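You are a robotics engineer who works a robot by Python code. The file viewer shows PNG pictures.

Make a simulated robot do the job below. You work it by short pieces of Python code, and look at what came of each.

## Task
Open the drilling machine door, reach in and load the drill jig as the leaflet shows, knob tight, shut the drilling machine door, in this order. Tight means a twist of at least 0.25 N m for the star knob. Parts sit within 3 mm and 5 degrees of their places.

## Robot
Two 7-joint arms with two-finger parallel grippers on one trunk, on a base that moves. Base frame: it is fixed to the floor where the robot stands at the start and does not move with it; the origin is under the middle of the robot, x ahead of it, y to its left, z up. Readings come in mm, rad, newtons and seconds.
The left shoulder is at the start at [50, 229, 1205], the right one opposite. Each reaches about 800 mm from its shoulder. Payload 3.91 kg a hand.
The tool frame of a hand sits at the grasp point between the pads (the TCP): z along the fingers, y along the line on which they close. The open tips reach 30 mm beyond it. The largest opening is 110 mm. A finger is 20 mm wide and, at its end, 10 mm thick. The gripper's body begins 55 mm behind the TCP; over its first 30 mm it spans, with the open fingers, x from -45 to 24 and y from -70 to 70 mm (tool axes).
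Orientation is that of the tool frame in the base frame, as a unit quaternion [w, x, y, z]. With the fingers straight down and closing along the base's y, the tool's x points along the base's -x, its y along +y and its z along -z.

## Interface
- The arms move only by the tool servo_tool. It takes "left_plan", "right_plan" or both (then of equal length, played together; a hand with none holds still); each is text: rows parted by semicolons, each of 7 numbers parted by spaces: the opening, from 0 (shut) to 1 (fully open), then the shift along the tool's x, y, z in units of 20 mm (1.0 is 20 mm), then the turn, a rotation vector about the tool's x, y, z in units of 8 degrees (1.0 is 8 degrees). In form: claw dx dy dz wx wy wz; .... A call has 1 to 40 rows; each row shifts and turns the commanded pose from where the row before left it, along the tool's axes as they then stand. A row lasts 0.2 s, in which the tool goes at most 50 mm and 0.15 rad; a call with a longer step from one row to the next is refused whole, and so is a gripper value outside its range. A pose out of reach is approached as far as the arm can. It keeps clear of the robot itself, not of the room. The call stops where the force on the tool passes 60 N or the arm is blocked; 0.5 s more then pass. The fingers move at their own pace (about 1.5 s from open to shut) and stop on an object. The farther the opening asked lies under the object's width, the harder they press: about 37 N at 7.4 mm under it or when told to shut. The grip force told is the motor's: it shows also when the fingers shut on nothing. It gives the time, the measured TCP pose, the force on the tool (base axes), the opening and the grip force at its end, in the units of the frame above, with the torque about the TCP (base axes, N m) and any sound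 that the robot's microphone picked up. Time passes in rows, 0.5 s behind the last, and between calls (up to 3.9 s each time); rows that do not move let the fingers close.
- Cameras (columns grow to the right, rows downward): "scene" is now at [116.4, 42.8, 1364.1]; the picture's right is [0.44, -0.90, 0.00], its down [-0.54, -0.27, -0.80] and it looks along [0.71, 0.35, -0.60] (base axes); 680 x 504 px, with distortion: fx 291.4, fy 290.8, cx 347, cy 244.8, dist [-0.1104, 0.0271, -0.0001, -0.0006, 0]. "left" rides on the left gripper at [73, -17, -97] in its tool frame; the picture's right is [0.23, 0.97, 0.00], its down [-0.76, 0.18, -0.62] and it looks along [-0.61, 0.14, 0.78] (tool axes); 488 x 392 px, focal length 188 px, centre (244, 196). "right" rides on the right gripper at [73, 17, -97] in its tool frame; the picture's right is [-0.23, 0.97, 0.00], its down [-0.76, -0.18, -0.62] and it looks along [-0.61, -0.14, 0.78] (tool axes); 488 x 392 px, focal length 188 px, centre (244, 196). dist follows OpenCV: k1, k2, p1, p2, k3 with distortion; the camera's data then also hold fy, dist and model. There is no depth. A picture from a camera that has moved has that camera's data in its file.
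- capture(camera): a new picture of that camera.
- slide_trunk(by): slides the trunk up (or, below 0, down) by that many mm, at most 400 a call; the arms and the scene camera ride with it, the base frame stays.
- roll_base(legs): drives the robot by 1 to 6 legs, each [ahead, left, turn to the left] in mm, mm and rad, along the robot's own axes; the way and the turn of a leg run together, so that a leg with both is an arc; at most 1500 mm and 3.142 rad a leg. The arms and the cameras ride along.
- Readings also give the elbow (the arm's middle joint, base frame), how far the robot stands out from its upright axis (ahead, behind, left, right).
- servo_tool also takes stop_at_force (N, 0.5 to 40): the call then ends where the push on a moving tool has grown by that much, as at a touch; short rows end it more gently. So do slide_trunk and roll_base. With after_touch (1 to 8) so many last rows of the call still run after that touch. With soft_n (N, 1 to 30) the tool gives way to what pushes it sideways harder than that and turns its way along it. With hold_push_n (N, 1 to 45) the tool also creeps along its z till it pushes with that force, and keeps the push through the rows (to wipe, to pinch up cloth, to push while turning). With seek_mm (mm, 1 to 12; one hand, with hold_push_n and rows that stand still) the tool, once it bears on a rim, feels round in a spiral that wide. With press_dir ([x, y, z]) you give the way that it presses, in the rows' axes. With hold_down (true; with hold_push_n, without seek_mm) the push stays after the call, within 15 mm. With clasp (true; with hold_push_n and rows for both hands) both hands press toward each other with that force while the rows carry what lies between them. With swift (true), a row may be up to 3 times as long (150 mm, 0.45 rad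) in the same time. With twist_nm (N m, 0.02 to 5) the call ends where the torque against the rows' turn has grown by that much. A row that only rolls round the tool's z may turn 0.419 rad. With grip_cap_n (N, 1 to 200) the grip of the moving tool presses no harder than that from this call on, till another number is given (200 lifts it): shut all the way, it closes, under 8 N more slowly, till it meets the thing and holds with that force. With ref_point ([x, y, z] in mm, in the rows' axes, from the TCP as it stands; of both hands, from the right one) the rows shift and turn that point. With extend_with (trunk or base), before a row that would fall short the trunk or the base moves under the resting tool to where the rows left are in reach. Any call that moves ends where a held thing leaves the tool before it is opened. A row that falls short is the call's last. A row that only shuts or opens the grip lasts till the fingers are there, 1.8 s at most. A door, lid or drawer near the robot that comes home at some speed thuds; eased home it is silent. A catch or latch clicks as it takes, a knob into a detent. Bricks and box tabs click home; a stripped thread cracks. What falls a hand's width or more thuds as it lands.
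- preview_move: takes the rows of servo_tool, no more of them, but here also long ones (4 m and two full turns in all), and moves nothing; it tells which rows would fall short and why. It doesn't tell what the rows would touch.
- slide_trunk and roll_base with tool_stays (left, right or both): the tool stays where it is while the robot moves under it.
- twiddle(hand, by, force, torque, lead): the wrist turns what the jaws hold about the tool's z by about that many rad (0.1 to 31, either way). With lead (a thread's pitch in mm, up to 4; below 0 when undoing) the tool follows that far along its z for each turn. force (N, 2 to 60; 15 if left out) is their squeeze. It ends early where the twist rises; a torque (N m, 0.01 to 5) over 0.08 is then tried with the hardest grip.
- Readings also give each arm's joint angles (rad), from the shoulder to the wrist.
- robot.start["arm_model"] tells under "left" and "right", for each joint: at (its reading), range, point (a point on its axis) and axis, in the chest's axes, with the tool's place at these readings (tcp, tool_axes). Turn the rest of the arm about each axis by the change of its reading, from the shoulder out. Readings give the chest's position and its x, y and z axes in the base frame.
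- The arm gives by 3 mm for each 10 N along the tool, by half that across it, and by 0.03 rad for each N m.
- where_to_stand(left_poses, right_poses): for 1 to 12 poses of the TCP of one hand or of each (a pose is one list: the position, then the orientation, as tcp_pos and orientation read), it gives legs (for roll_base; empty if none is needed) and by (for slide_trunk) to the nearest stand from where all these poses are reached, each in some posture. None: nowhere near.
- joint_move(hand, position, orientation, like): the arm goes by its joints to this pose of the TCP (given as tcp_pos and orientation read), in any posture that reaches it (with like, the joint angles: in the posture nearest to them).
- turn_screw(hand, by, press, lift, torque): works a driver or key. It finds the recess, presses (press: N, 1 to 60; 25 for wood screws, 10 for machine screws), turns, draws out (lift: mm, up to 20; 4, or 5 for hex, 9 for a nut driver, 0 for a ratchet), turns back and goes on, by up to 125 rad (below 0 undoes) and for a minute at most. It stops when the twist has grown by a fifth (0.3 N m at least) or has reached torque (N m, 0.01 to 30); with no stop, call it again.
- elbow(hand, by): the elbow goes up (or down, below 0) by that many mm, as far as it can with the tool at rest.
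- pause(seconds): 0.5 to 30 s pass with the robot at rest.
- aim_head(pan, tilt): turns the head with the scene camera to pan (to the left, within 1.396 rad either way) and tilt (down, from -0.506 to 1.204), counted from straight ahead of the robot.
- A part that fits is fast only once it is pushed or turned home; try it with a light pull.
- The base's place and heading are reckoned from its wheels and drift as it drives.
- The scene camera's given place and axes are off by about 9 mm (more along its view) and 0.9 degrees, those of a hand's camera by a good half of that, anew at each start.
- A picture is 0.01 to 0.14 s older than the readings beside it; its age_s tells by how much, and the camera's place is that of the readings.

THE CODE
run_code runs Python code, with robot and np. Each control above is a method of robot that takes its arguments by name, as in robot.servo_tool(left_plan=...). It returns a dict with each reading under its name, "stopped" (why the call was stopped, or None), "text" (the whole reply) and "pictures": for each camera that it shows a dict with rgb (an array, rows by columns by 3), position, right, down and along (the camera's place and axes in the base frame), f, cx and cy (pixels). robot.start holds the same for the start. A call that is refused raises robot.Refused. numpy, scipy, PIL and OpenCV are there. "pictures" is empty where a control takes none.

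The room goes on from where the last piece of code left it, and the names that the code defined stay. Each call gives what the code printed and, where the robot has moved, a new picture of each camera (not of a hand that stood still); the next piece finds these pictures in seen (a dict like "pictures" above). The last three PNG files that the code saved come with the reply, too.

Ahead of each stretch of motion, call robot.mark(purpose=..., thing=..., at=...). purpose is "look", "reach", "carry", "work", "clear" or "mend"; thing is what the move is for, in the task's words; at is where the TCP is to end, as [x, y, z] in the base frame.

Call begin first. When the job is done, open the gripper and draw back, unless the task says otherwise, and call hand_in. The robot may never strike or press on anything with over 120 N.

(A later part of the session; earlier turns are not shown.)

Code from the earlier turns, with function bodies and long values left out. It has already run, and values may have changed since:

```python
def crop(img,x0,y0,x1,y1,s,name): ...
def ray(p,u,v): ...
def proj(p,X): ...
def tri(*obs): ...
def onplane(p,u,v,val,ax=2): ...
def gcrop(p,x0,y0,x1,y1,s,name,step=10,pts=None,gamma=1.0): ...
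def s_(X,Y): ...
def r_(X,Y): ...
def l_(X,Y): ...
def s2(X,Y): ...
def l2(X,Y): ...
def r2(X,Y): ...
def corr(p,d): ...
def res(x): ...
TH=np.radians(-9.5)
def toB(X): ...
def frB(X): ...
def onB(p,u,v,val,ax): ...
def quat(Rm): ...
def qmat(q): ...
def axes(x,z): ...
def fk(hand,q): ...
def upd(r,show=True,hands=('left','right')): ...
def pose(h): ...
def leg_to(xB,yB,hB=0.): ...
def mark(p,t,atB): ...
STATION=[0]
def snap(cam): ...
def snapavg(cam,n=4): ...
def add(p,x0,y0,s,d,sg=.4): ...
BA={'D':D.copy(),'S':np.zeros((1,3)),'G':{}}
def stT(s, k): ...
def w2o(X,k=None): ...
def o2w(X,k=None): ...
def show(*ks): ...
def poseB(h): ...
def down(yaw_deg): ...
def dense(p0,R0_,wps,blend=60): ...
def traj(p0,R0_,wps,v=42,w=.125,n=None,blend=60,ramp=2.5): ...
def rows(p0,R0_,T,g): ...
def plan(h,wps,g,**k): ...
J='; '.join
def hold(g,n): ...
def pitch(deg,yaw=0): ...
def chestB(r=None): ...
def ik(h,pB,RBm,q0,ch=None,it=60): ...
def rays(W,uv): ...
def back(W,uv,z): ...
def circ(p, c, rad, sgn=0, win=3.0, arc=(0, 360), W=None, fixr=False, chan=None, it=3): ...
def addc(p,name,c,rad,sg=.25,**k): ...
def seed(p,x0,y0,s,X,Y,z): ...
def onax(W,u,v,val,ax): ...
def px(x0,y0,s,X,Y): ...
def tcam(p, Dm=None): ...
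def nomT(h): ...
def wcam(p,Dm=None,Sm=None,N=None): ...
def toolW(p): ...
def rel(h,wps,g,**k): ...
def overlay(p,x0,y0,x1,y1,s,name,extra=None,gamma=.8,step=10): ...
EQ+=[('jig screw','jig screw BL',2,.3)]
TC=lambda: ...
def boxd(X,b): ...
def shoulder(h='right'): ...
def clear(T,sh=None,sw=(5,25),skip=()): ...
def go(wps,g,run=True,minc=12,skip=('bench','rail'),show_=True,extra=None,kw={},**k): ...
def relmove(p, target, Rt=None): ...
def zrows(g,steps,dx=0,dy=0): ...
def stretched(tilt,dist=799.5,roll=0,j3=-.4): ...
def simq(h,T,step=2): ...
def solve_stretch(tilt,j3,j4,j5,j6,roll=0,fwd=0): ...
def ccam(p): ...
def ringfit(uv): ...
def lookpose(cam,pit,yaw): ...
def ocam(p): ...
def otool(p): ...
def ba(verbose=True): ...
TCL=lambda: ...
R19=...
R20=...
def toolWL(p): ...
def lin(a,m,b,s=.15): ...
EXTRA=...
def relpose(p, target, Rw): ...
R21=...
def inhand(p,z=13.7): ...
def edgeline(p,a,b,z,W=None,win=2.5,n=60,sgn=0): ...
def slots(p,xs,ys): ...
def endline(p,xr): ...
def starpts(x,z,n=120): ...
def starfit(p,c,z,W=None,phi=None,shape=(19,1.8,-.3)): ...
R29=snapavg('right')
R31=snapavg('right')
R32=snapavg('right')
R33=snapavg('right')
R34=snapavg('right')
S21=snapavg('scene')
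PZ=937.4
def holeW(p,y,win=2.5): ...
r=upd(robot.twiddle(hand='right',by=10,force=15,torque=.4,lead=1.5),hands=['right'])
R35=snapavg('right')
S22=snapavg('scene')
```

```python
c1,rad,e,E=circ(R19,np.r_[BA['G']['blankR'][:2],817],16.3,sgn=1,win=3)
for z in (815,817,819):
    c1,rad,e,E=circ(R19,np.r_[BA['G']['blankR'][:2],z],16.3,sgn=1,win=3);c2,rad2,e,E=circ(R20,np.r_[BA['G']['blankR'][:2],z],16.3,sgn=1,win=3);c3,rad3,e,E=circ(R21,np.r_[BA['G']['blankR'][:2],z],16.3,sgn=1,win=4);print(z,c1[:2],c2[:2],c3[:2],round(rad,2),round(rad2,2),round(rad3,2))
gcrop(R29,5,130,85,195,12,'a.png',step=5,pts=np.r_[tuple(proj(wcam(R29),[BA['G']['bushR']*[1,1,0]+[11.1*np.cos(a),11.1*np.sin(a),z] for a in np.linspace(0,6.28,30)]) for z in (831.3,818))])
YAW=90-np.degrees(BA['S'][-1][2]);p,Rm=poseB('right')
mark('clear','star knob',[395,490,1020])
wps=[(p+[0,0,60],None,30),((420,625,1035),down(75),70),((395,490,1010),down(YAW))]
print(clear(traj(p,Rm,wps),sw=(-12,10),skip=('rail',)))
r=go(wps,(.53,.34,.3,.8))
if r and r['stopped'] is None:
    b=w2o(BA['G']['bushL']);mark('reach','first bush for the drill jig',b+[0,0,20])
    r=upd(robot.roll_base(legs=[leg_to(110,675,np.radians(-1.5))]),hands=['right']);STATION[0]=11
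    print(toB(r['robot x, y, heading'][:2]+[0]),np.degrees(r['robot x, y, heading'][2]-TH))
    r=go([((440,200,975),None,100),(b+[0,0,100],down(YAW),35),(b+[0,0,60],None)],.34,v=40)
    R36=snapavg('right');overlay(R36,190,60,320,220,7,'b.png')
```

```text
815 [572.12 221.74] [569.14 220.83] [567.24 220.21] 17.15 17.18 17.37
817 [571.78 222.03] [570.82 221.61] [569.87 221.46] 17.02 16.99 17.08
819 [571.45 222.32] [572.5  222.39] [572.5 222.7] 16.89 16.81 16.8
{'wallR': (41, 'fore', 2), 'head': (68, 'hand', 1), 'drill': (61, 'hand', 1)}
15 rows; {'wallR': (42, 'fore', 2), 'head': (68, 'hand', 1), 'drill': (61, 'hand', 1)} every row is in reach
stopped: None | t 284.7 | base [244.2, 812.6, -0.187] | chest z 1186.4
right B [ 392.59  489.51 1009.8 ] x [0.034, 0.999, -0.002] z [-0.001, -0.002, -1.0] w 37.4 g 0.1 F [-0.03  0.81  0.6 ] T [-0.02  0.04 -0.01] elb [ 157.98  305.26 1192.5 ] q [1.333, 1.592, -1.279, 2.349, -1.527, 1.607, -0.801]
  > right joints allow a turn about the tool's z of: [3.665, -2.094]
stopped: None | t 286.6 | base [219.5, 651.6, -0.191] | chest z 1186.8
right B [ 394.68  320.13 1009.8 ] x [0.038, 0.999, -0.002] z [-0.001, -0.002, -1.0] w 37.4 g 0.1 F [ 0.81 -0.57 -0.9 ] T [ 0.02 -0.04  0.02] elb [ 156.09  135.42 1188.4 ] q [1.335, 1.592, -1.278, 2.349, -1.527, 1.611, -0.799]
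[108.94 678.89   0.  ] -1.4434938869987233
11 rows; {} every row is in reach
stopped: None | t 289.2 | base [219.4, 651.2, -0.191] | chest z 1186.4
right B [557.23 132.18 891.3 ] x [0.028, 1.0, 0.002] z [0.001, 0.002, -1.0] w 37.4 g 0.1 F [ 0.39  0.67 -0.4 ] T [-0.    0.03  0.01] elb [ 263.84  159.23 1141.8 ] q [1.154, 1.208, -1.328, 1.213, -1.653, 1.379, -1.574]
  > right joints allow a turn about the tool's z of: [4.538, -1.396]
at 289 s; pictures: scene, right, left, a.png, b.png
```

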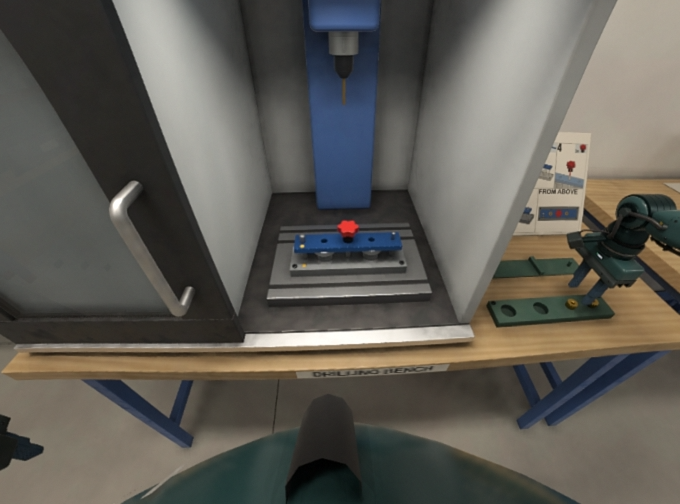

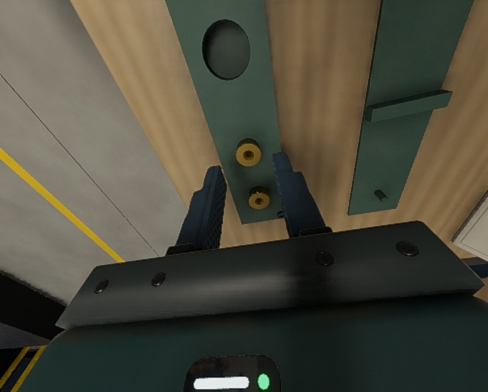

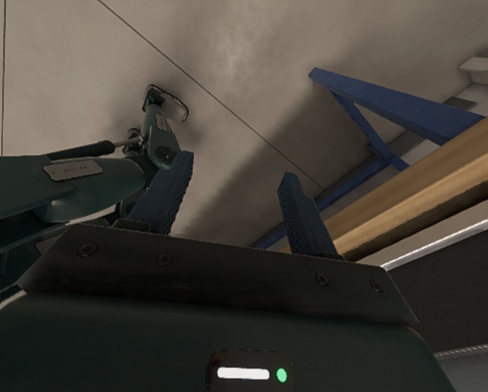

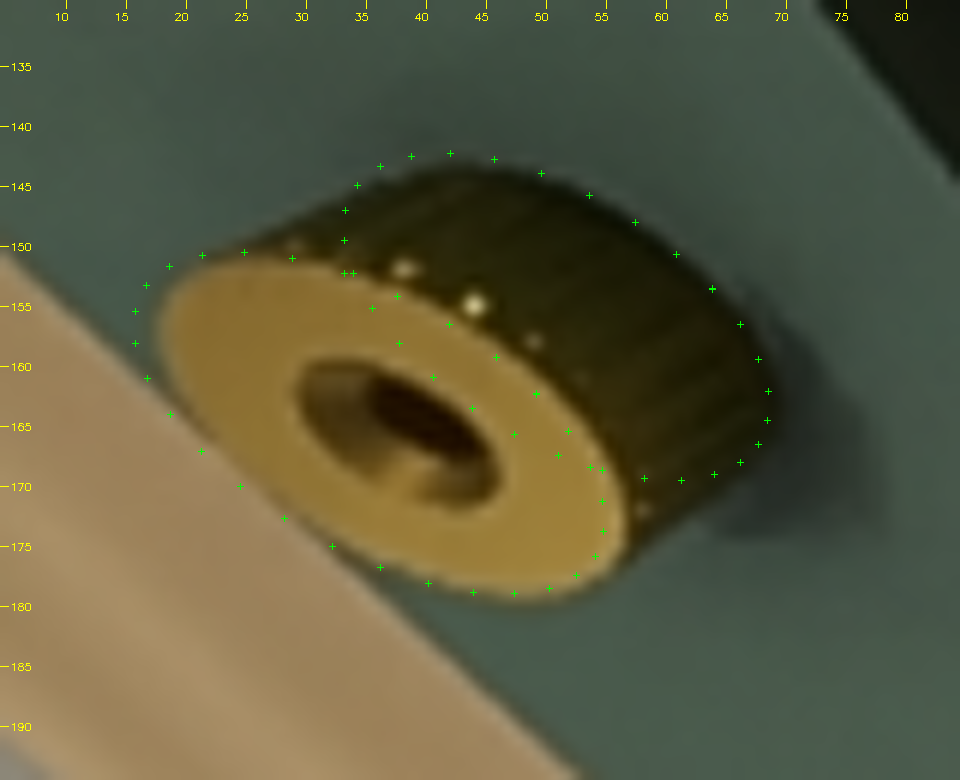

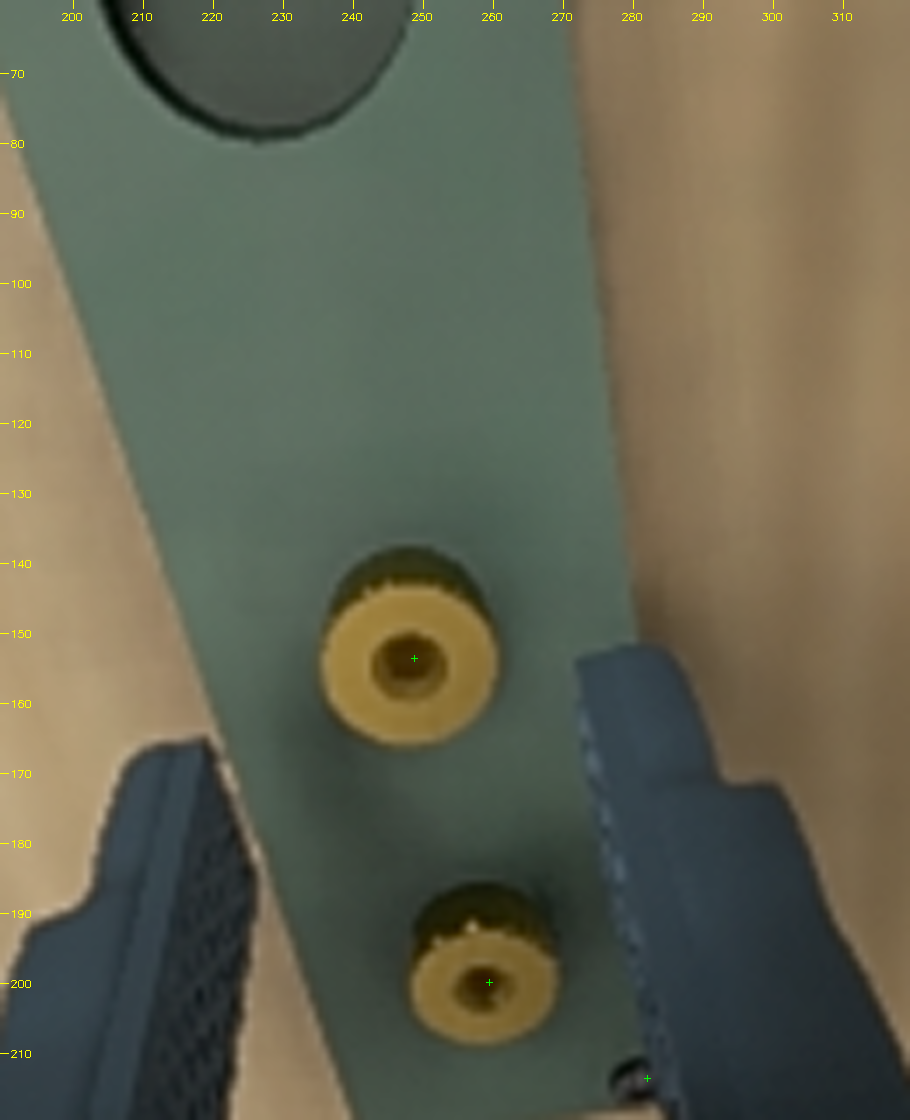

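```python
addc(R36,'bushL',seed(R36,190,60,7,409,664,831.3),11.1,sgn=-1,win=2);addc(R36,'bushR',seed(R36,190,60,7,484,987,831.3),11.1,sgn=-1,win=2)
for p_ in (R19,R20,R21,R36): addc(p_,'pocketR',np.r_[BA['G']['blankR'][:2],818],16.9,sgn=1,win=3)
ba();show('bushL','bushR','pocketR');t,Rm=toolW(R36);print((BA['G']['bushL']-t)@Rm,Rm[:,2].round(4).tolist())
tg,Rt=relpose(R36,BA['G']['bushL']+[0,0,20],down(90.2))
mark('reach','first bush for the drill jig',tg)
r=go([(tg,Rt)],(.34,.3,.1,1),v=15,extra=hold(0,1))
R37=snapavg('right');gcrop(R37,215,140,285,200,13,'a.png',step=5);print(toolW(R37)[0])
for z in (19,20,21):
    c1,rad,e,E=circ(R37,[0,0,z],11.1,W=TC(),win=2,sgn=-1);print('top',c1,rad,e)
```

```text
bushL 73 [570.42 146.25 831.3 ] r 11.1 err 0.09 72
bushR 73 [569.96  91.27 831.3 ] r 11.16 err 0.12 72
pocketR 43 [571.62 222.17 818.  ] r 16.96 err 0.1 72
pocketR 46 [571.67 222.01 818.  ] r 16.89 err 0.12 72
pocketR 48 [571.19 222.08 818.  ] r 16.94 err 0.1 72
pocketR 73 [571.13 221.1  818.  ] r 17.02 err 0.06 72
cost 111.2 n 924 F [ 9.64  1.1  29.73] D [[-2.13, -1.36, 2.72, -0.16, -0.13, -0.03], [4.27, -2.66, -0.44, -0.15, 0.12, 0.0]] S [-4.96  3.86  1.83]
  outlier jig pinL top 15 [-0.92 -0.08]
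bushL            [571.14 147.57 831.58] odo [558.82 129.09 831.58] sd [0.89 0.71 0.72]
bushR            [570.86  92.58 831.54] odo [556.79  74.13 831.54] sd [0.91 0.74 0.72]
pocketR          [571.51 222.29 818.42] odo [561.58 203.77 818.42] sd [0.92 0.72 0.78]
[-1.83  0.25 59.37] [0.0011, 0.0018, -1.0]
7 rows; {} every row is in reach
stopped: None | t 291.3 | base [219.4, 651.2, -0.191] | chest z 1186.5
right B [558.49 128.24 853.9 ] x [0.03, 1.0, 0.003] z [0.003, 0.003, -1.0] w 20.5 g 37.3 F [-0.05  0.3   0.3 ] T [-0.    0.02  0.  ] elb [ 271.07  166.93 1126.4 ] q [1.127, 1.168, -1.4, 1.141, -1.627, 1.281, -1.6]
  > right joints allow a turn about the tool's z of: [4.538, -1.396]
[571.58 147.77 853.94]
top [ 2.44  0.42 19.  ] 10.756467171556995 0.09048857477691818
top [ 1.82  0.29 20.  ] 10.85191635110788 0.09580158137126915
top [ 1.2   0.17 21.  ] 10.948794722115249 0.09754471887327298
at 291 s; pictures: scene, right, a.png
```

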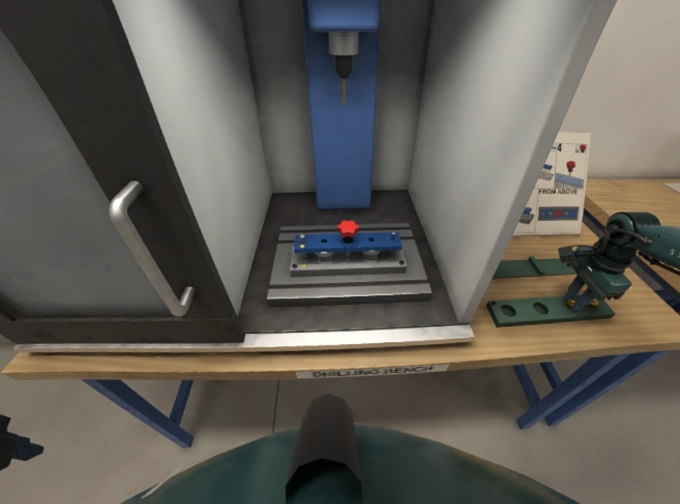

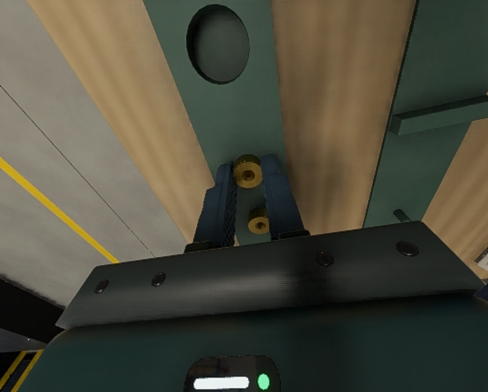

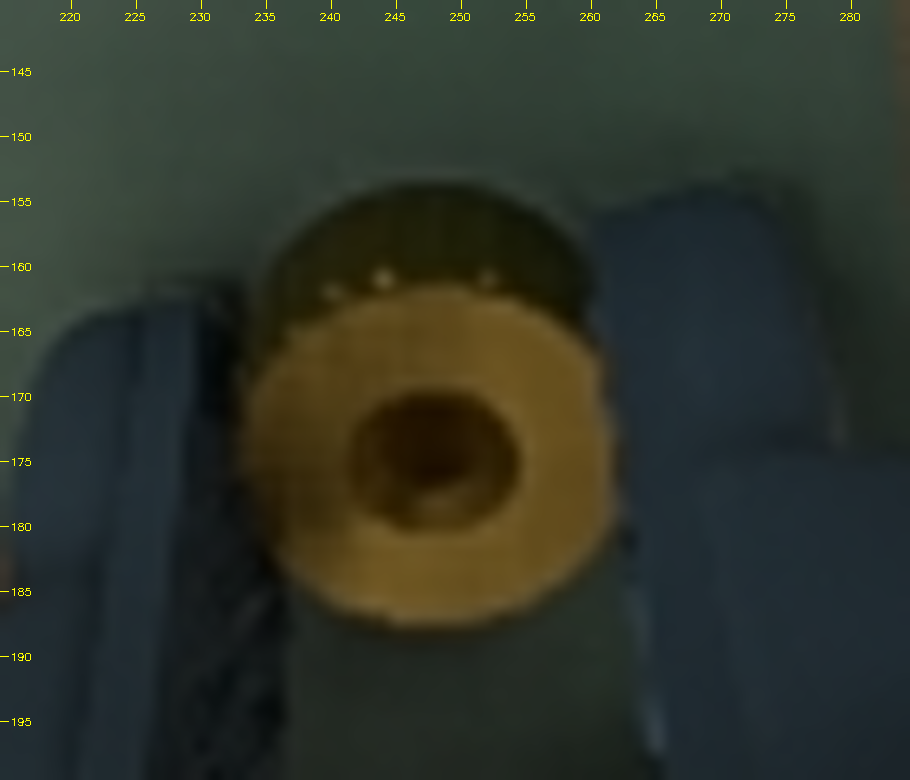

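```python
p,Rm=poseB('right');mark('carry','first bush for the drill jig',[690,680,975])
r=go([(p+[0,0,90],None,50),((430,220,1010),None,100),((405,400,1050),None)],0,v=42)
if r and r['stopped'] is None and r['right_width']>19:
    r=upd(robot.roll_base(legs=[leg_to(110,840,np.radians(-1.7))]),hands=['right']);STATION[0]=12
    print(toB(r['robot x, y, heading'][:2]+[0]),np.degrees(r['robot x, y, heading'][2]-TH))
    R38=snapavg('right');gcrop(R38,215,135,285,195,13,'b.png',step=5)
    YAW=90-np.degrees(BA['S'][-1][2]);h=w2o([689,701.5,PZ]);print(h)
    if r['right_width']>19:
        r=go([((470,h[1]-15,1050),down(YAW),60),((h[0]-25,h[1],1045),None,40),((h[0],h[1],1015),None)],0,v=38)
        R39=snapavg('right');overlay(R39,170,40,330,220,6,'a.png')
```

```text
13 rows; {'wallR': (44, 'hand', 10)} every row is in reach
stopped: None | t 294.4 | base [219.4, 651.2, -0.191] | chest z 1184.4
right B [ 406.33  402.58 1049.3 ] x [0.028, 1.0, -0.002] z [-0.004, -0.002, -1.0] w 20.5 g 37.0 F [0.56 0.3  0.  ] T [ 0.02  0.02 -0.01] elb [ 253.76  154.   1177.4 ] q [1.407, 1.271, -1.159, 2.382, -1.417, 1.784, -0.45]
  > right joints allow a turn about the tool's z of: [3.316, -2.443]
stopped: None | t 296.5 | base [250.7, 806.3, -0.199] | chest z 1184.8
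right B [ 405.1   561.97 1048.5 ] x [0.037, 0.999, -0.0] z [-0.003, -0.0, -1.0] w 20.5 g 36.7 F [ 0.35 -0.25 -0.4 ] T [ 0.   -0.02 -0.03] elb [ 254.27  312.76 1173.7 ] q [1.407, 1.272, -1.159, 2.384, -1.417, 1.782, -0.45]
[114.18 836.62   0.  ] -1.9018601231033823
[694.27 678.99 937.4 ]
12 rows; {'wallR': (43, 'fore', 8), 'door': (60, 'hand', 5), 'wallL': (48, 'hand', 11), 'head': (67, 'hand', 11)} every row is in reach
stopped: None | t 299.3 | base [250.8, 806.6, -0.199] | chest z 1188.8
right B [ 694.39  679.42 1013.8 ] x [0.031, 1.0, 0.001] z [-0.002, 0.001, -1.0] w 20.5 g 36.8 F [-0.26 -0.25 -1.8 ] T [-0.    0.01  0.03] elb [ 448.31  509.78 1172.6 ] q [1.504, 0.349, -1.381, 1.063, -1.709, 1.686, -0.874]
  > right joints allow a turn about the tool's z of: [3.84, -2.094]
at 299 s; pictures: scene, right, left, b.png, a.png
```

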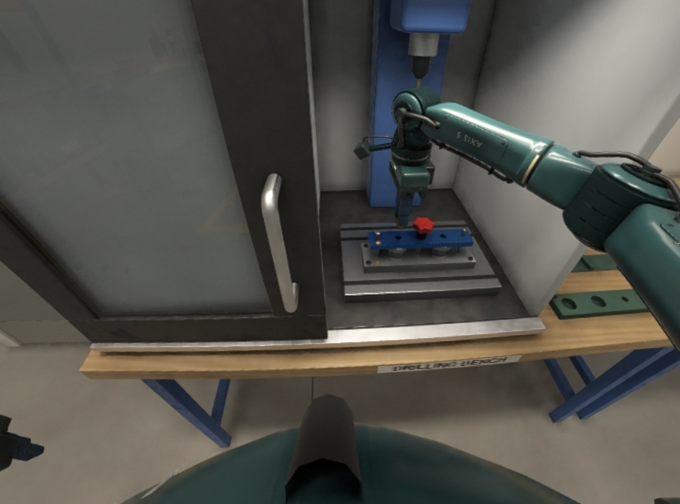

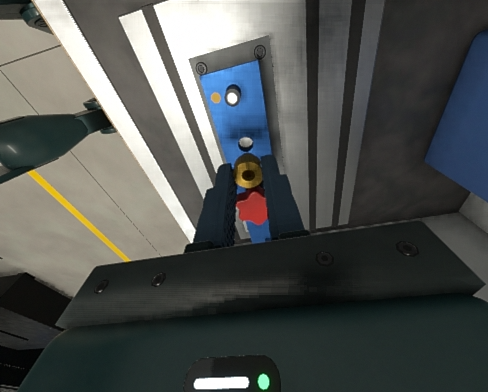

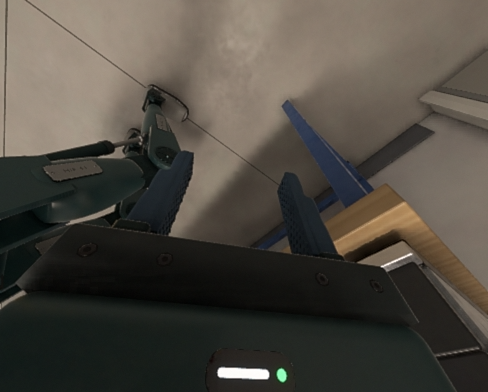

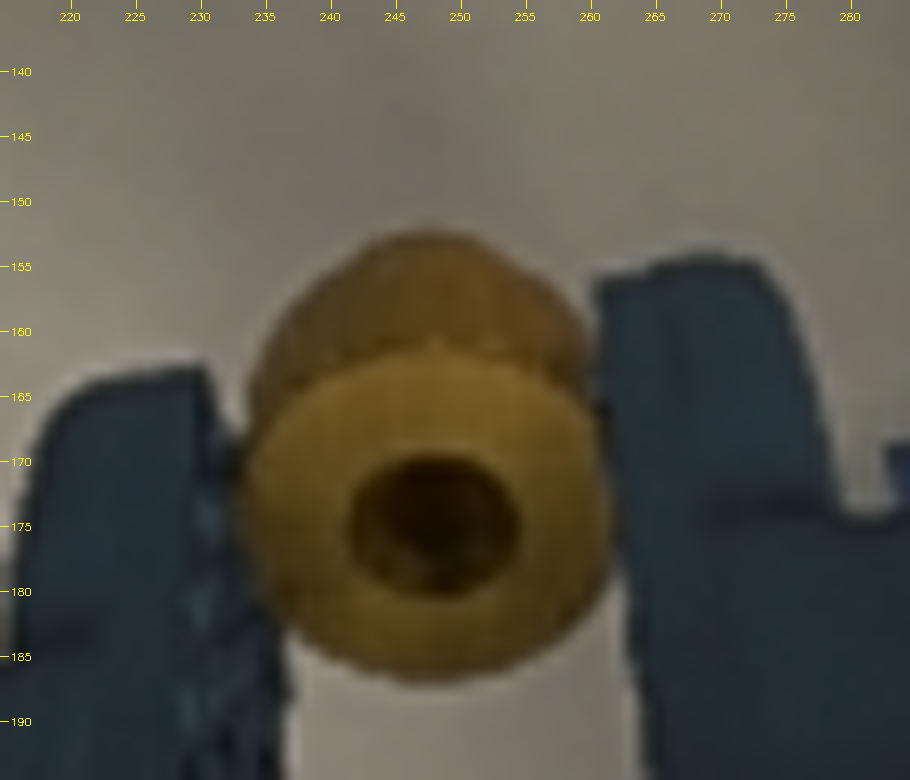

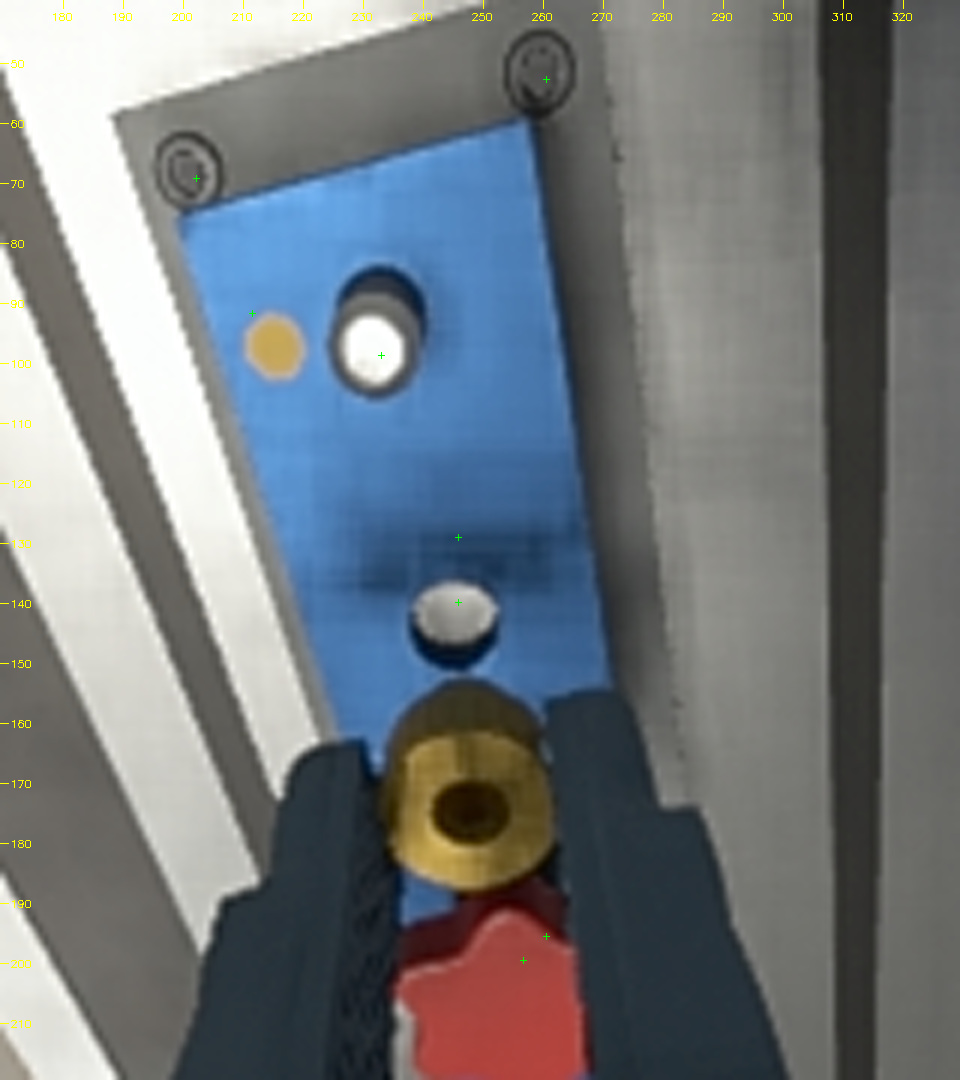

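```python
for p_ in (R31,R32,R33): addc(p_,'jigbL',[689,701.5,PZ],7.1,sgn=1,win=3,chan=(-1,0,1),sg=.15)
addc(R39,'jigbL',seed(R39,170,40,6,455,625,PZ),7.1,sgn=1,win=2,chan=(-1,0,1),sg=.15)
for p_ in (R31,R32,R33,R39): addc(p_,'jigpdot',[674.5,746,PZ],3.9,sgn=-1,win=3.5,chan=(1,0,-1),sg=.15)
addc(R39,'jig pinL top',seed(R39,170,40,6,373,350,954.5),3.7,sgn=-1,win=1.5)
add(R39,170,40,6,{'jig screw':(188,171),'jig screw BL':(540,73)},.3)
addc(R34,'jigbR',[688.8,602,PZ],7.1,sgn=1,win=3,chan=(-1,0,1),sg=.15)
EQ+=[('jigbL','jigpdot',2,.15)]
EXTRA+=[lambda g:[(np.linalg.norm(g['jigbL']-g['jigpdot'])-np.hypot(45,15))/.1]]
ba();show('jigbL','jigpdot');t,Rm=toolW(R39);print(t,Rm[:,2].round(4).tolist(),'hole in tool',(BA['G']['jigbL']-t)@Rm)
for z in (21.5,22.3,23):
    c1,rad,e,E=circ(R39,[0.4,0,z],11.1,W=TC(),win=1.5,sgn=-1);c2,rad2,e2,E=circ(R38,[0.4,0,z],4.8,W=TC(),win=1.5,sgn=1);print('top',c1,round(rad,2),c2,round(rad2,2))
for z in (46,47,48,49): print('shank edge',back(TC(),[px(215,135,13,430,228)],z))
```

```text
jigbL 65 [689.3  701.54 937.4 ] r 7.12 err 0.07 72
jigbL 66 [688.11 702.32 937.4 ] r 7.11 err 0.07 72
jigbL 68 [689.83 701.75 937.4 ] r 7.13 err 0.06 72
jigbL 76 [688.38 702.54 937.4 ] r 7.05 err 0.1 72
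jigpdot 65 [674.21 746.46 937.4 ] r 3.85 err 0.01 72
jigpdot 66 [673.13 747.18 937.4 ] r 3.95 err 0.05 62
jigpdot 68 [674.78 746.76 937.4 ] r 3.96 err 0.04 50
jigpdot 76 [673.42 746.89 937.4 ] r 3.86 err 0.06 72
jig pinL top 76 [688.18 746.57 954.5 ] r 3.65 err 0.08 72
jigbR 69 [688.39 601.97 937.4 ] r 7.26 err 0.07 72
cost 118.2 n 969 F [ 9.63  1.07 29.69] D [[-2.12, -1.37, 2.79, -0.17, -0.13, -0.03], [4.26, -2.63, -0.4, -0.15, 0.13, 0.0]] S [-8.96  3.17  1.85]
  outlier jig pinL top 15 [-1.01  0.02]
jigbL            [689.46 701.53 937.13] odo [693.64 679.53 937.13] sd [1.11 0.91 0.81]
jigpdot          [674.43 746.47 937.17] odo [680.08 724.94 937.17] sd [1.15 0.9  0.81]
[ 690.92  700.02 1013.91] [-0.0005, 0.001, -1.0] hole in tool [ 1.44 -1.42 76.79]
top [ 0.9   0.12 21.5 ] 11.04 [ 0.95  0.18 21.5 ] 4.81
top [ 0.4   0.02 22.3 ] 11.11 [ 0.45  0.08 22.3 ] 4.85
top [-0.03 -0.07 23.  ] 11.17 [ 0. -0. 23.] 4.88
shank edge [[ 7.19  1.7  46.  ]]
shank edge [[ 6.72  1.61 47.  ]]
shank edge [[ 6.25  1.52 48.  ]]
shank edge [[ 5.78  1.43 49.  ]]
at 299 s; pictures: none, as the robot has not moved
```

```python
z0=poseB('right')[0][2]
r=upd(robot.servo_tool(right_plan=J(zrows(0,[5]*5+[3]+[2]*9,dx=1.05,dy=-1.45)),stop_at_force=5),hands=['right'])
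print('went down',z0-poseB('right')[0][2])
R40=snapavg('right');t,Rm=toolW(R40);print(t);gcrop(R40,205,120,295,200,11,'a.png',step=5)
c1,rad,e,E=circ(R40,[0.4,0,22.3],4.8,W=TC(),win=1.5,sgn=1);print(c1,rad)
c1,rad,e,E=circ(R40,BA['G']['jigpdot'],3.9,sgn=-1,win=3.5,chan=(1,0,-1));print(c1-BA['G']['jigpdot'],rad)
```

```text
stopped: stopped in row 11 (right hand): the force on the tool changed by as much as was asked; the commanded pose now lies on the row's line, as far along as the tool got | t 302.0 | base [250.8, 806.6, -0.199] | chest z 1188.8
right B [692.81 679.16 982.2 ] x [0.031, 1.0, -0.002] z [-0.001, -0.002, -1.0] w 20.5 g 37.3 F [-0.71 -1.23 -1.2 ] T [-0.07  0.03 -0.01] elb [ 449.63  507.98 1155.9 ] q [1.456, 0.351, -1.4, 1.07, -1.731, 1.634, -0.869]
  > right joints allow a turn about the tool's z of: [3.84, -2.094]
  > stopped in row 11 (right hand): the force on the tool changed by as much as was asked; the commanded pose now lies on the row's line, as far along as the tool got
went down 31.59999999999991
[688.09 702.17 982.32]
[ 0.49  0.15 22.3 ] 4.8146645400715435
[-1.46  0.68  0.  ] 3.8709987284957776
at 302 s; pictures: scene, right, a.png
```

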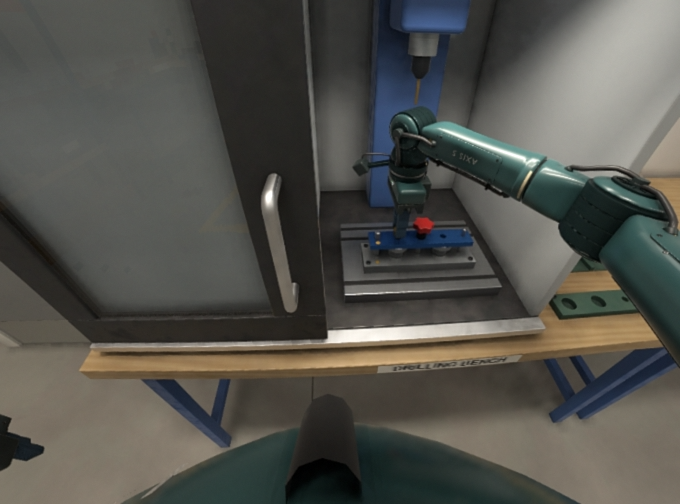

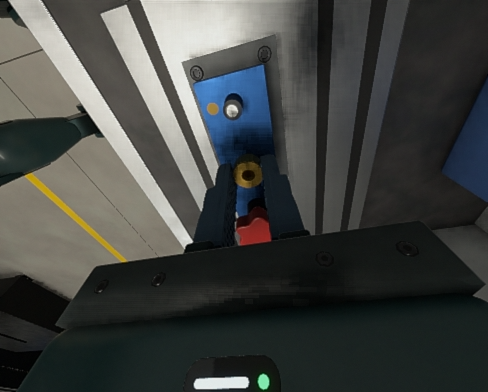

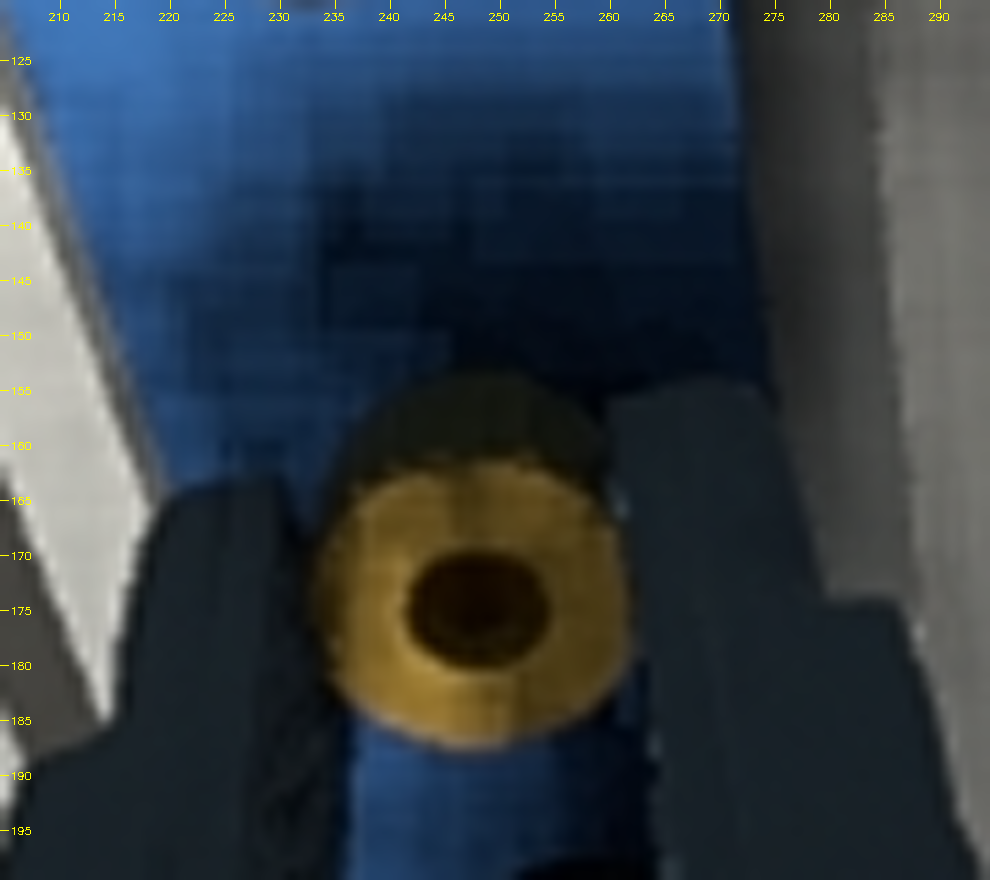

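```python
mark('work','first bush for the drill jig',poseB('right')[0]-[0,0,9.5])
r=upd(robot.servo_tool(right_plan=J(zrows(0,[.3,.7]+[1.5]*9,dx=-.45,dy=-.1)),stop_at_force=14),hands=['right'])
R41=snapavg('right');t,Rm=toolW(R41);print(t);gcrop(R41,205,120,295,200,11,'a.png',step=5,gamma=.6)
c1,rad,e,E=circ(R41,[0.4,0,22.3],4.8,W=TC(),win=1.5,sgn=1);print(c1,rad)
c1,rad,e,E=circ(R41,BA['G']['jigpdot'],3.9,sgn=-1,win=3.5,chan=(1,0,-1));print(c1-BA['G']['jigpdot'],rad)
```

```text
stopped: None | t 304.4 | base [250.8, 806.6, -0.199] | chest z 1188.5
right B [693.45 680.18 973.5 ] x [0.031, 1.0, 0.0] z [0.003, 0.0, -1.0] w 20.5 g 36.9 F [-0.49 -0.08  6.7 ] T [-0.    0.08  0.  ] elb [ 446.44  510.08 1154.  ] q [1.44, 0.353, -1.405, 1.068, -1.738, 1.614, -0.871]
  > right joints allow a turn about the tool's z of: [3.84, -2.094]
[689.28 701.74 973.36]
[ 0.49  0.14 22.3 ] 4.8224508142590095
[-0.03  0.35  0.  ] 3.915170305688056
at 304 s; pictures: scene, right, a.png
```

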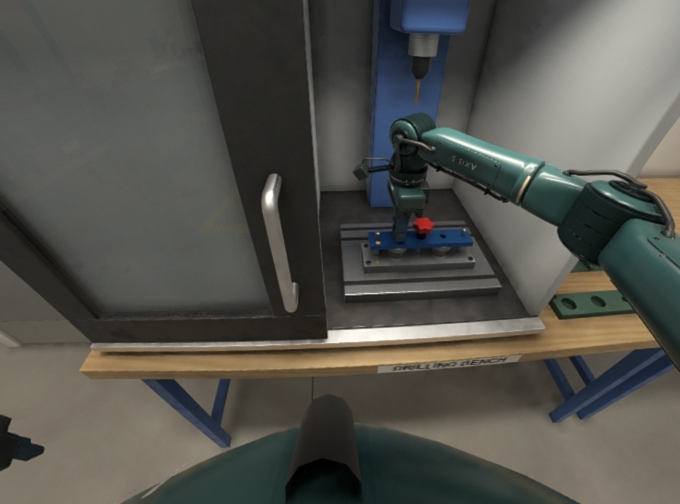

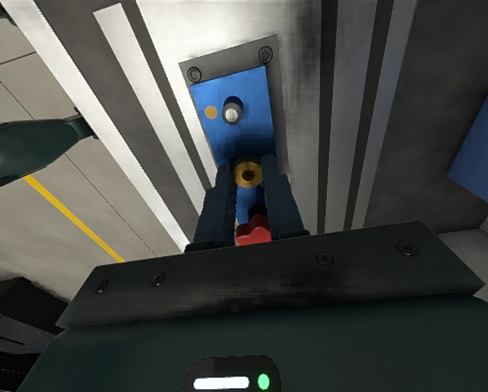

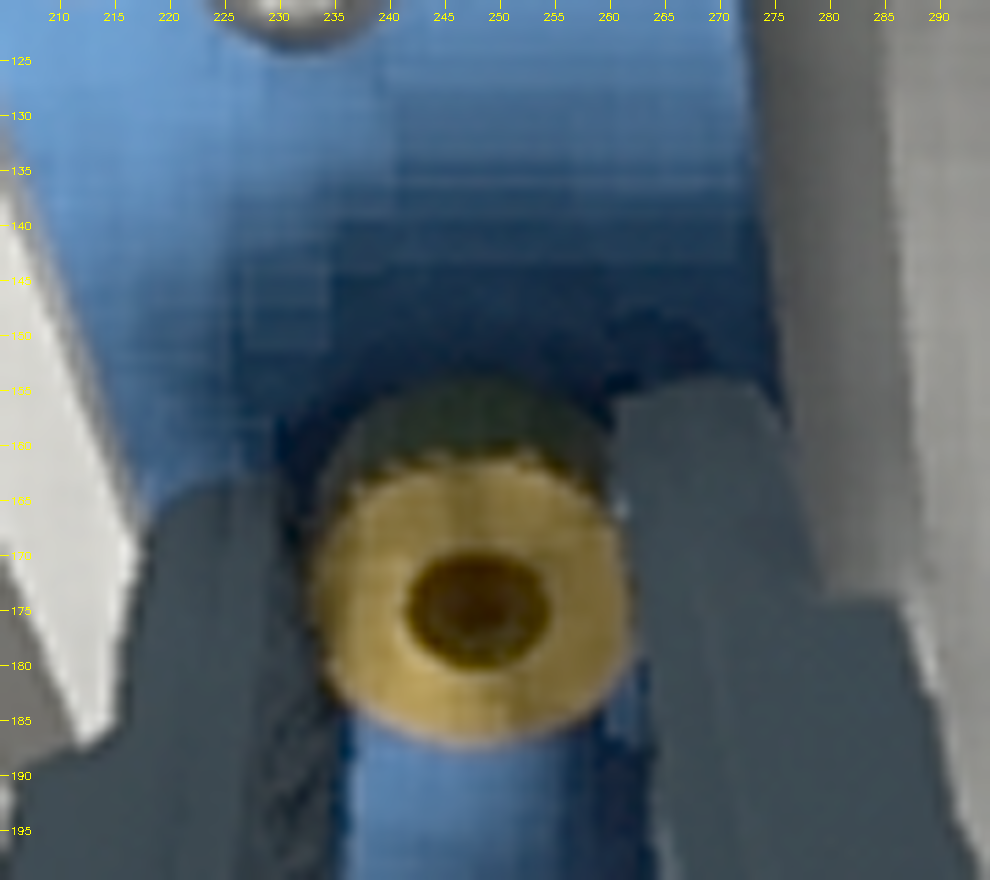

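```python
r=upd(robot.servo_tool(right_plan=J(zrows(0,[1.5]*3))),hands=['right'])
R42=snapavg('right');t,Rm=toolW(R42);print(t)
def platez(p):
    # plate top in the tool frame, from the size and place of the dot
    c1,rad,e,E=circ(p,[44.5,-15,36],3.9,W=TC(),sgn=-1,win=3.5,chan=(1,0,-1));return c1,rad
print(platez(R41),platez(R42));print(circ(R42,[0.4,0,22.3],4.8,W=TC(),win=1.5,sgn=1)[:2])
```

```text
stopped: None | t 305.1 | base [250.8, 806.6, -0.199] | chest z 1188.5
right B [693.45 680.18 973.5 ] x [0.031, 1.0, 0.0] z [0.003, 0.0, -1.0] w 20.5 g 36.7 F [-0.41 -1.18 14.4 ] T [-0.02  0.15 -0.01] elb [ 444.97  509.12 1150.2 ] q [1.44, 0.351, -1.405, 1.066, -1.738, 1.613, -0.873]
  > right joints allow a turn about the tool's z of: [3.84, -2.094]
[689.28 701.74 973.33]
(array([ 45.11, -14.86,  36.  ]), np.float64(3.91058702287327)) (array([ 45.09, -14.87,  36.  ]), np.float64(3.8979505999049726))
(array([ 0.47,  0.15, 22.3 ]), np.float64(4.8319627134932075))
at 305 s; pictures: scene
```

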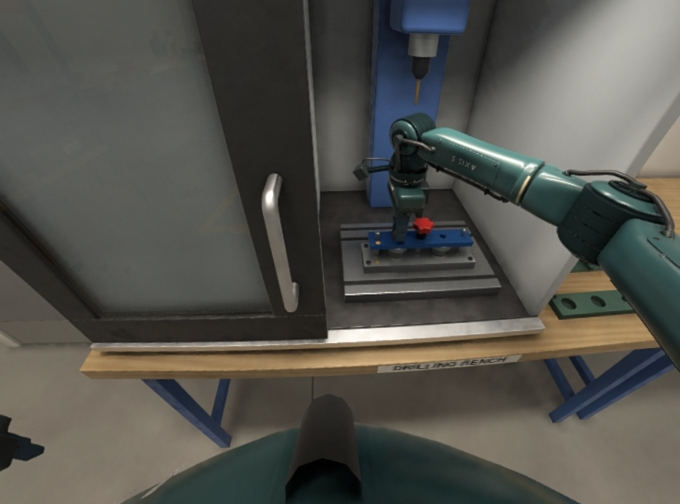

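```python
YAW=90-np.degrees(BA['S'][-1][2]);p,Rm=poseB('right')
mark('clear','first bush in the drill jig',[395,490,1020])
T=traj(p,Rm,[(p+[0,0,60],None,30),((420,650,1035),down(YAW),70),((398,490,1010),None)])
rp=zrows(0,[-3.5,-4])+hold(.32,1)+rows(p,Rm,T,.32);t=robot.preview_move(right_plan=J(rp))['text'];cl=clear(T,sw=(-12,10),skip=('rail',));print(cl,t)
if t.startswith('every') and all(v[0]>15 for v in cl.values()):
    r=upd(robot.servo_tool(right_plan=J(rp)),hands=['right'])
    S23=snapavg('scene');gcrop(S23,350,205,500,285,9,'c.png',gamma=.8)
    b=w2o(BA['G']['bushR']);mark('reach','second bush for the drill jig',b+[0,0,20])
    r=upd(robot.roll_base(legs=[leg_to(110,655,np.radians(-1.7))]),hands=['right']);STATION[0]=13
    print(toB(r['robot x, y, heading'][:2]+[0]),np.degrees(r['robot x, y, heading'][2]-TH))
    r=go([((440,170,975),None,100),(b+[0,0,100],down(YAW),35),(b+[0,0,60],None)],.32,v=40)
    R43=snapavg('right');overlay(R43,190,60,320,220,7,'b.png')
```

```text
{'wallR': (43, 'fore', 3), 'door': (69, 'hand', 6), 'wallL': (47, 'hand', 1)} every row is in reach
stopped: None | t 309.1 | base [250.8, 806.6, -0.199] | chest z 1187.7
right B [ 397.41  489.2  1010.1 ] x [0.03, 1.0, 0.001] z [-0.007, 0.001, -1.0] w 35.6 g 0.0 F [ 0.43 -0.74  0.2 ] T [-0.03  0.    0.  ] elb [ 167.11  296.14 1184.9 ] q [1.274, 1.555, -1.222, 2.347, -1.532, 1.613, -0.784]
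  > right joints allow a turn about the tool's z of: [3.665, -2.094]
stopped: None | t 311.2 | base [209.2, 626.7, -0.197] | chest z 1187.2
right B [ 393.19  306.6  1010.1 ] x [0.031, 1.0, 0.001] z [-0.007, 0.001, -1.0] w 35.6 g 0.0 F [-0.18 -0.13 -0.1 ] T [ 0.03 -0.    0.03] elb [ 159.98  115.79 1190.3 ] q [1.274, 1.555, -1.222, 2.347, -1.534, 1.614, -0.782]
[102.9  652.63   0.  ] -1.7872685640772175
11 rows; {} every row is in reach
stopped: None | t 313.7 | base [210.7, 630.2, -0.194] | chest z 1178.9
right B [556.51  75.89 893.5 ] x [0.031, 1.0, 0.004] z [0.001, 0.004, -1.0] w 35.6 g 0.0 F [ 0.26  0.25 -0.1 ] T [0.02 0.02 0.02] elb [ 266.73  141.36 1133.2 ] q [1.192, 1.176, -1.325, 1.061, -1.642, 1.408, -1.702]
  > right joints allow a turn about the tool's z of: [4.712, -1.222]
at 314 s; pictures: scene, right, left, c.png, b.png
```

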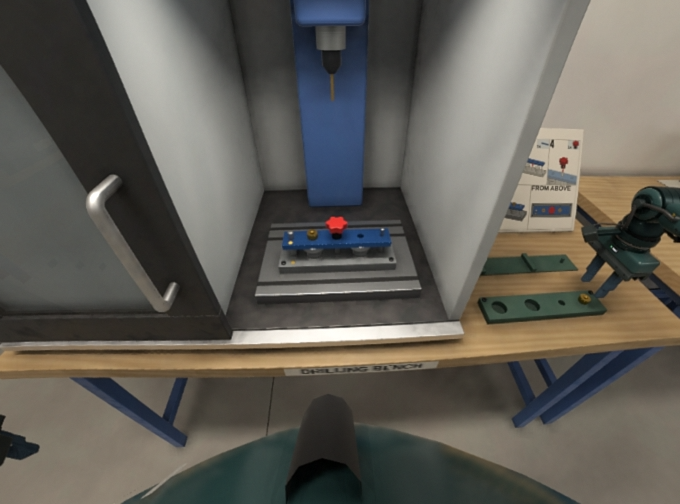

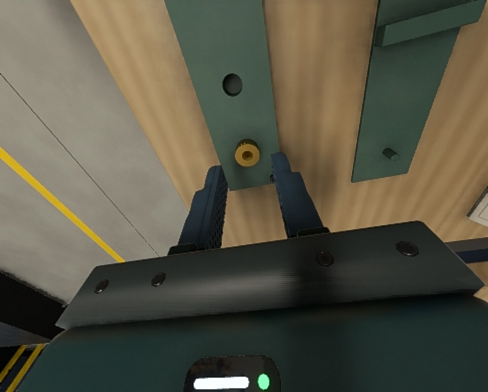

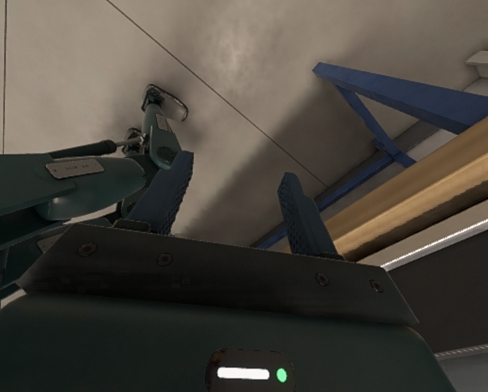

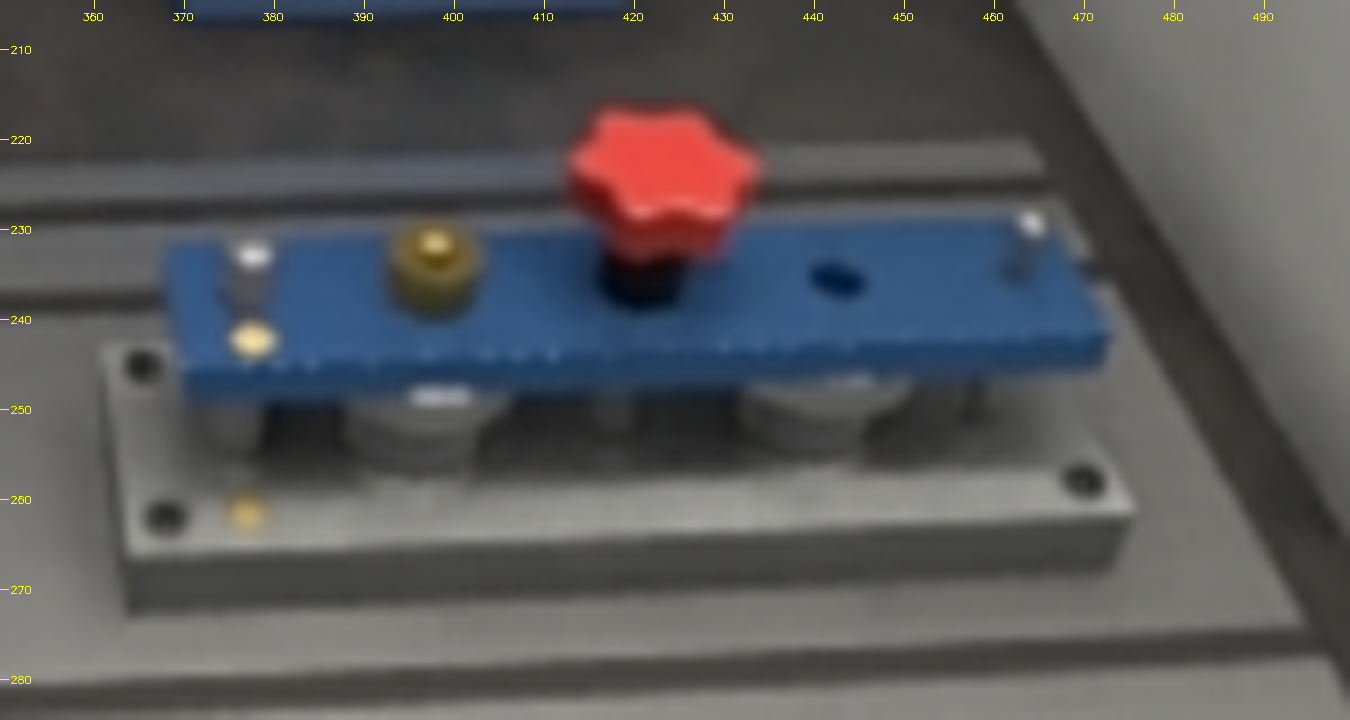

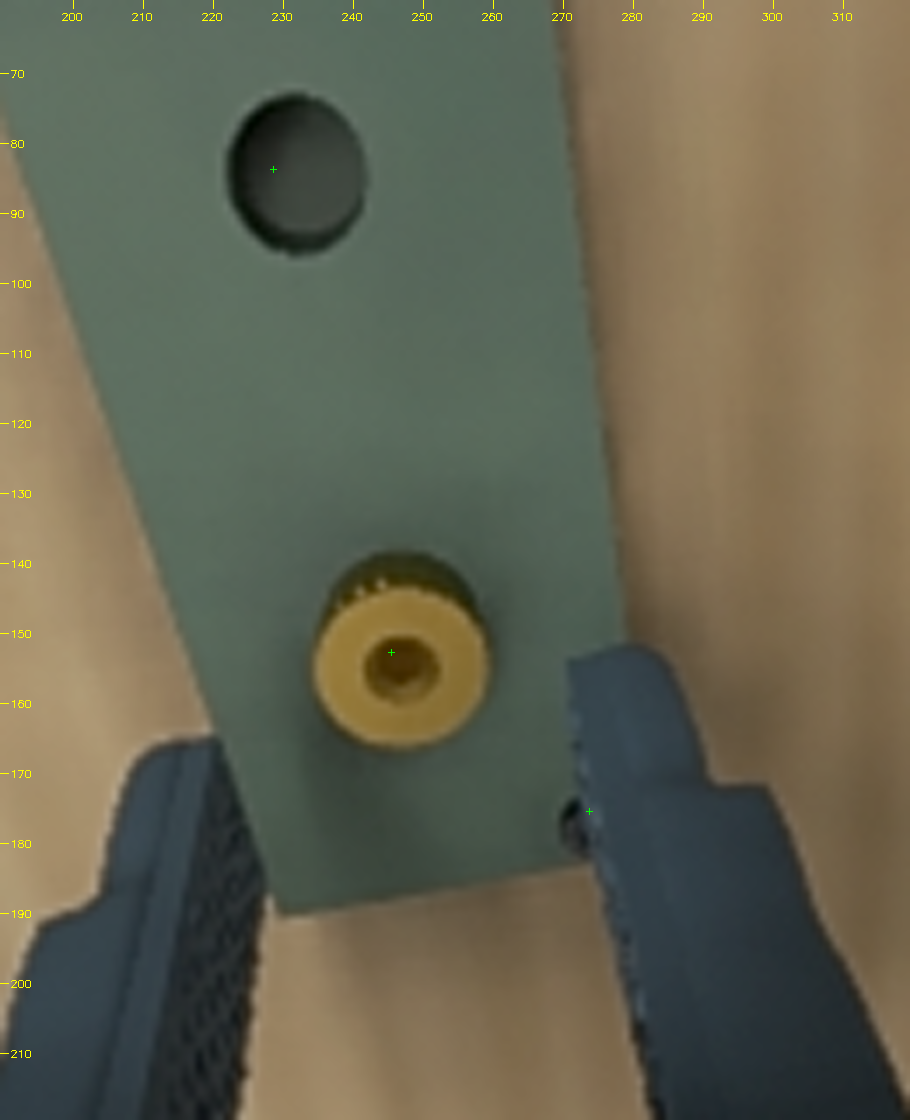

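```python
print(poseB('right'))
```

```text
(array([556.51,  75.89, 893.5 ]), array([[ 0.03,  1.  ,  0.  ],
       [ 1.  , -0.03,  0.  ],
       [ 0.  ,  0.  , -1.  ]]))
at 314 s; pictures: none, as the robot has not moved
```

```python
E=addc(R43,'bushR',seed(R43,190,60,7,401,668,831.5),11.1,sgn=-1,win=2); ba()
print(BA['G']['bushR'],BA['sd'].get('bushR'))
overlay(R43,190,60,330,200,7,'a.png',extra=E)
tg,Rt=relpose(R43,BA['G']['bushR']+[0,0,20],down(90.2));print(tg,Rt,poseB('right')[0])
```

```text
bushR 81 [571.67  89.72 831.5 ] r 11.14 err 0.1 72
cost 118.5 n 980 F [ 9.63  1.07 29.69] D [[-2.11, -1.37, 2.78, -0.17, -0.13, -0.03], [4.26, -2.63, -0.4, -0.15, 0.13, 0.0]] S [-6.34  3.73  2.1 ]
  outlier jig pinL top 15 [-1.01  0.02]
[570.93  92.57 831.46] [0.92 0.74 0.72]
[555.34  73.06 852.19] [[ 0.03  1.    0.  ]
 [ 1.   -0.03  0.  ]
 [ 0.    0.   -1.  ]] [556.51  75.89 893.5 ]
at 314 s; pictures: a.png
```

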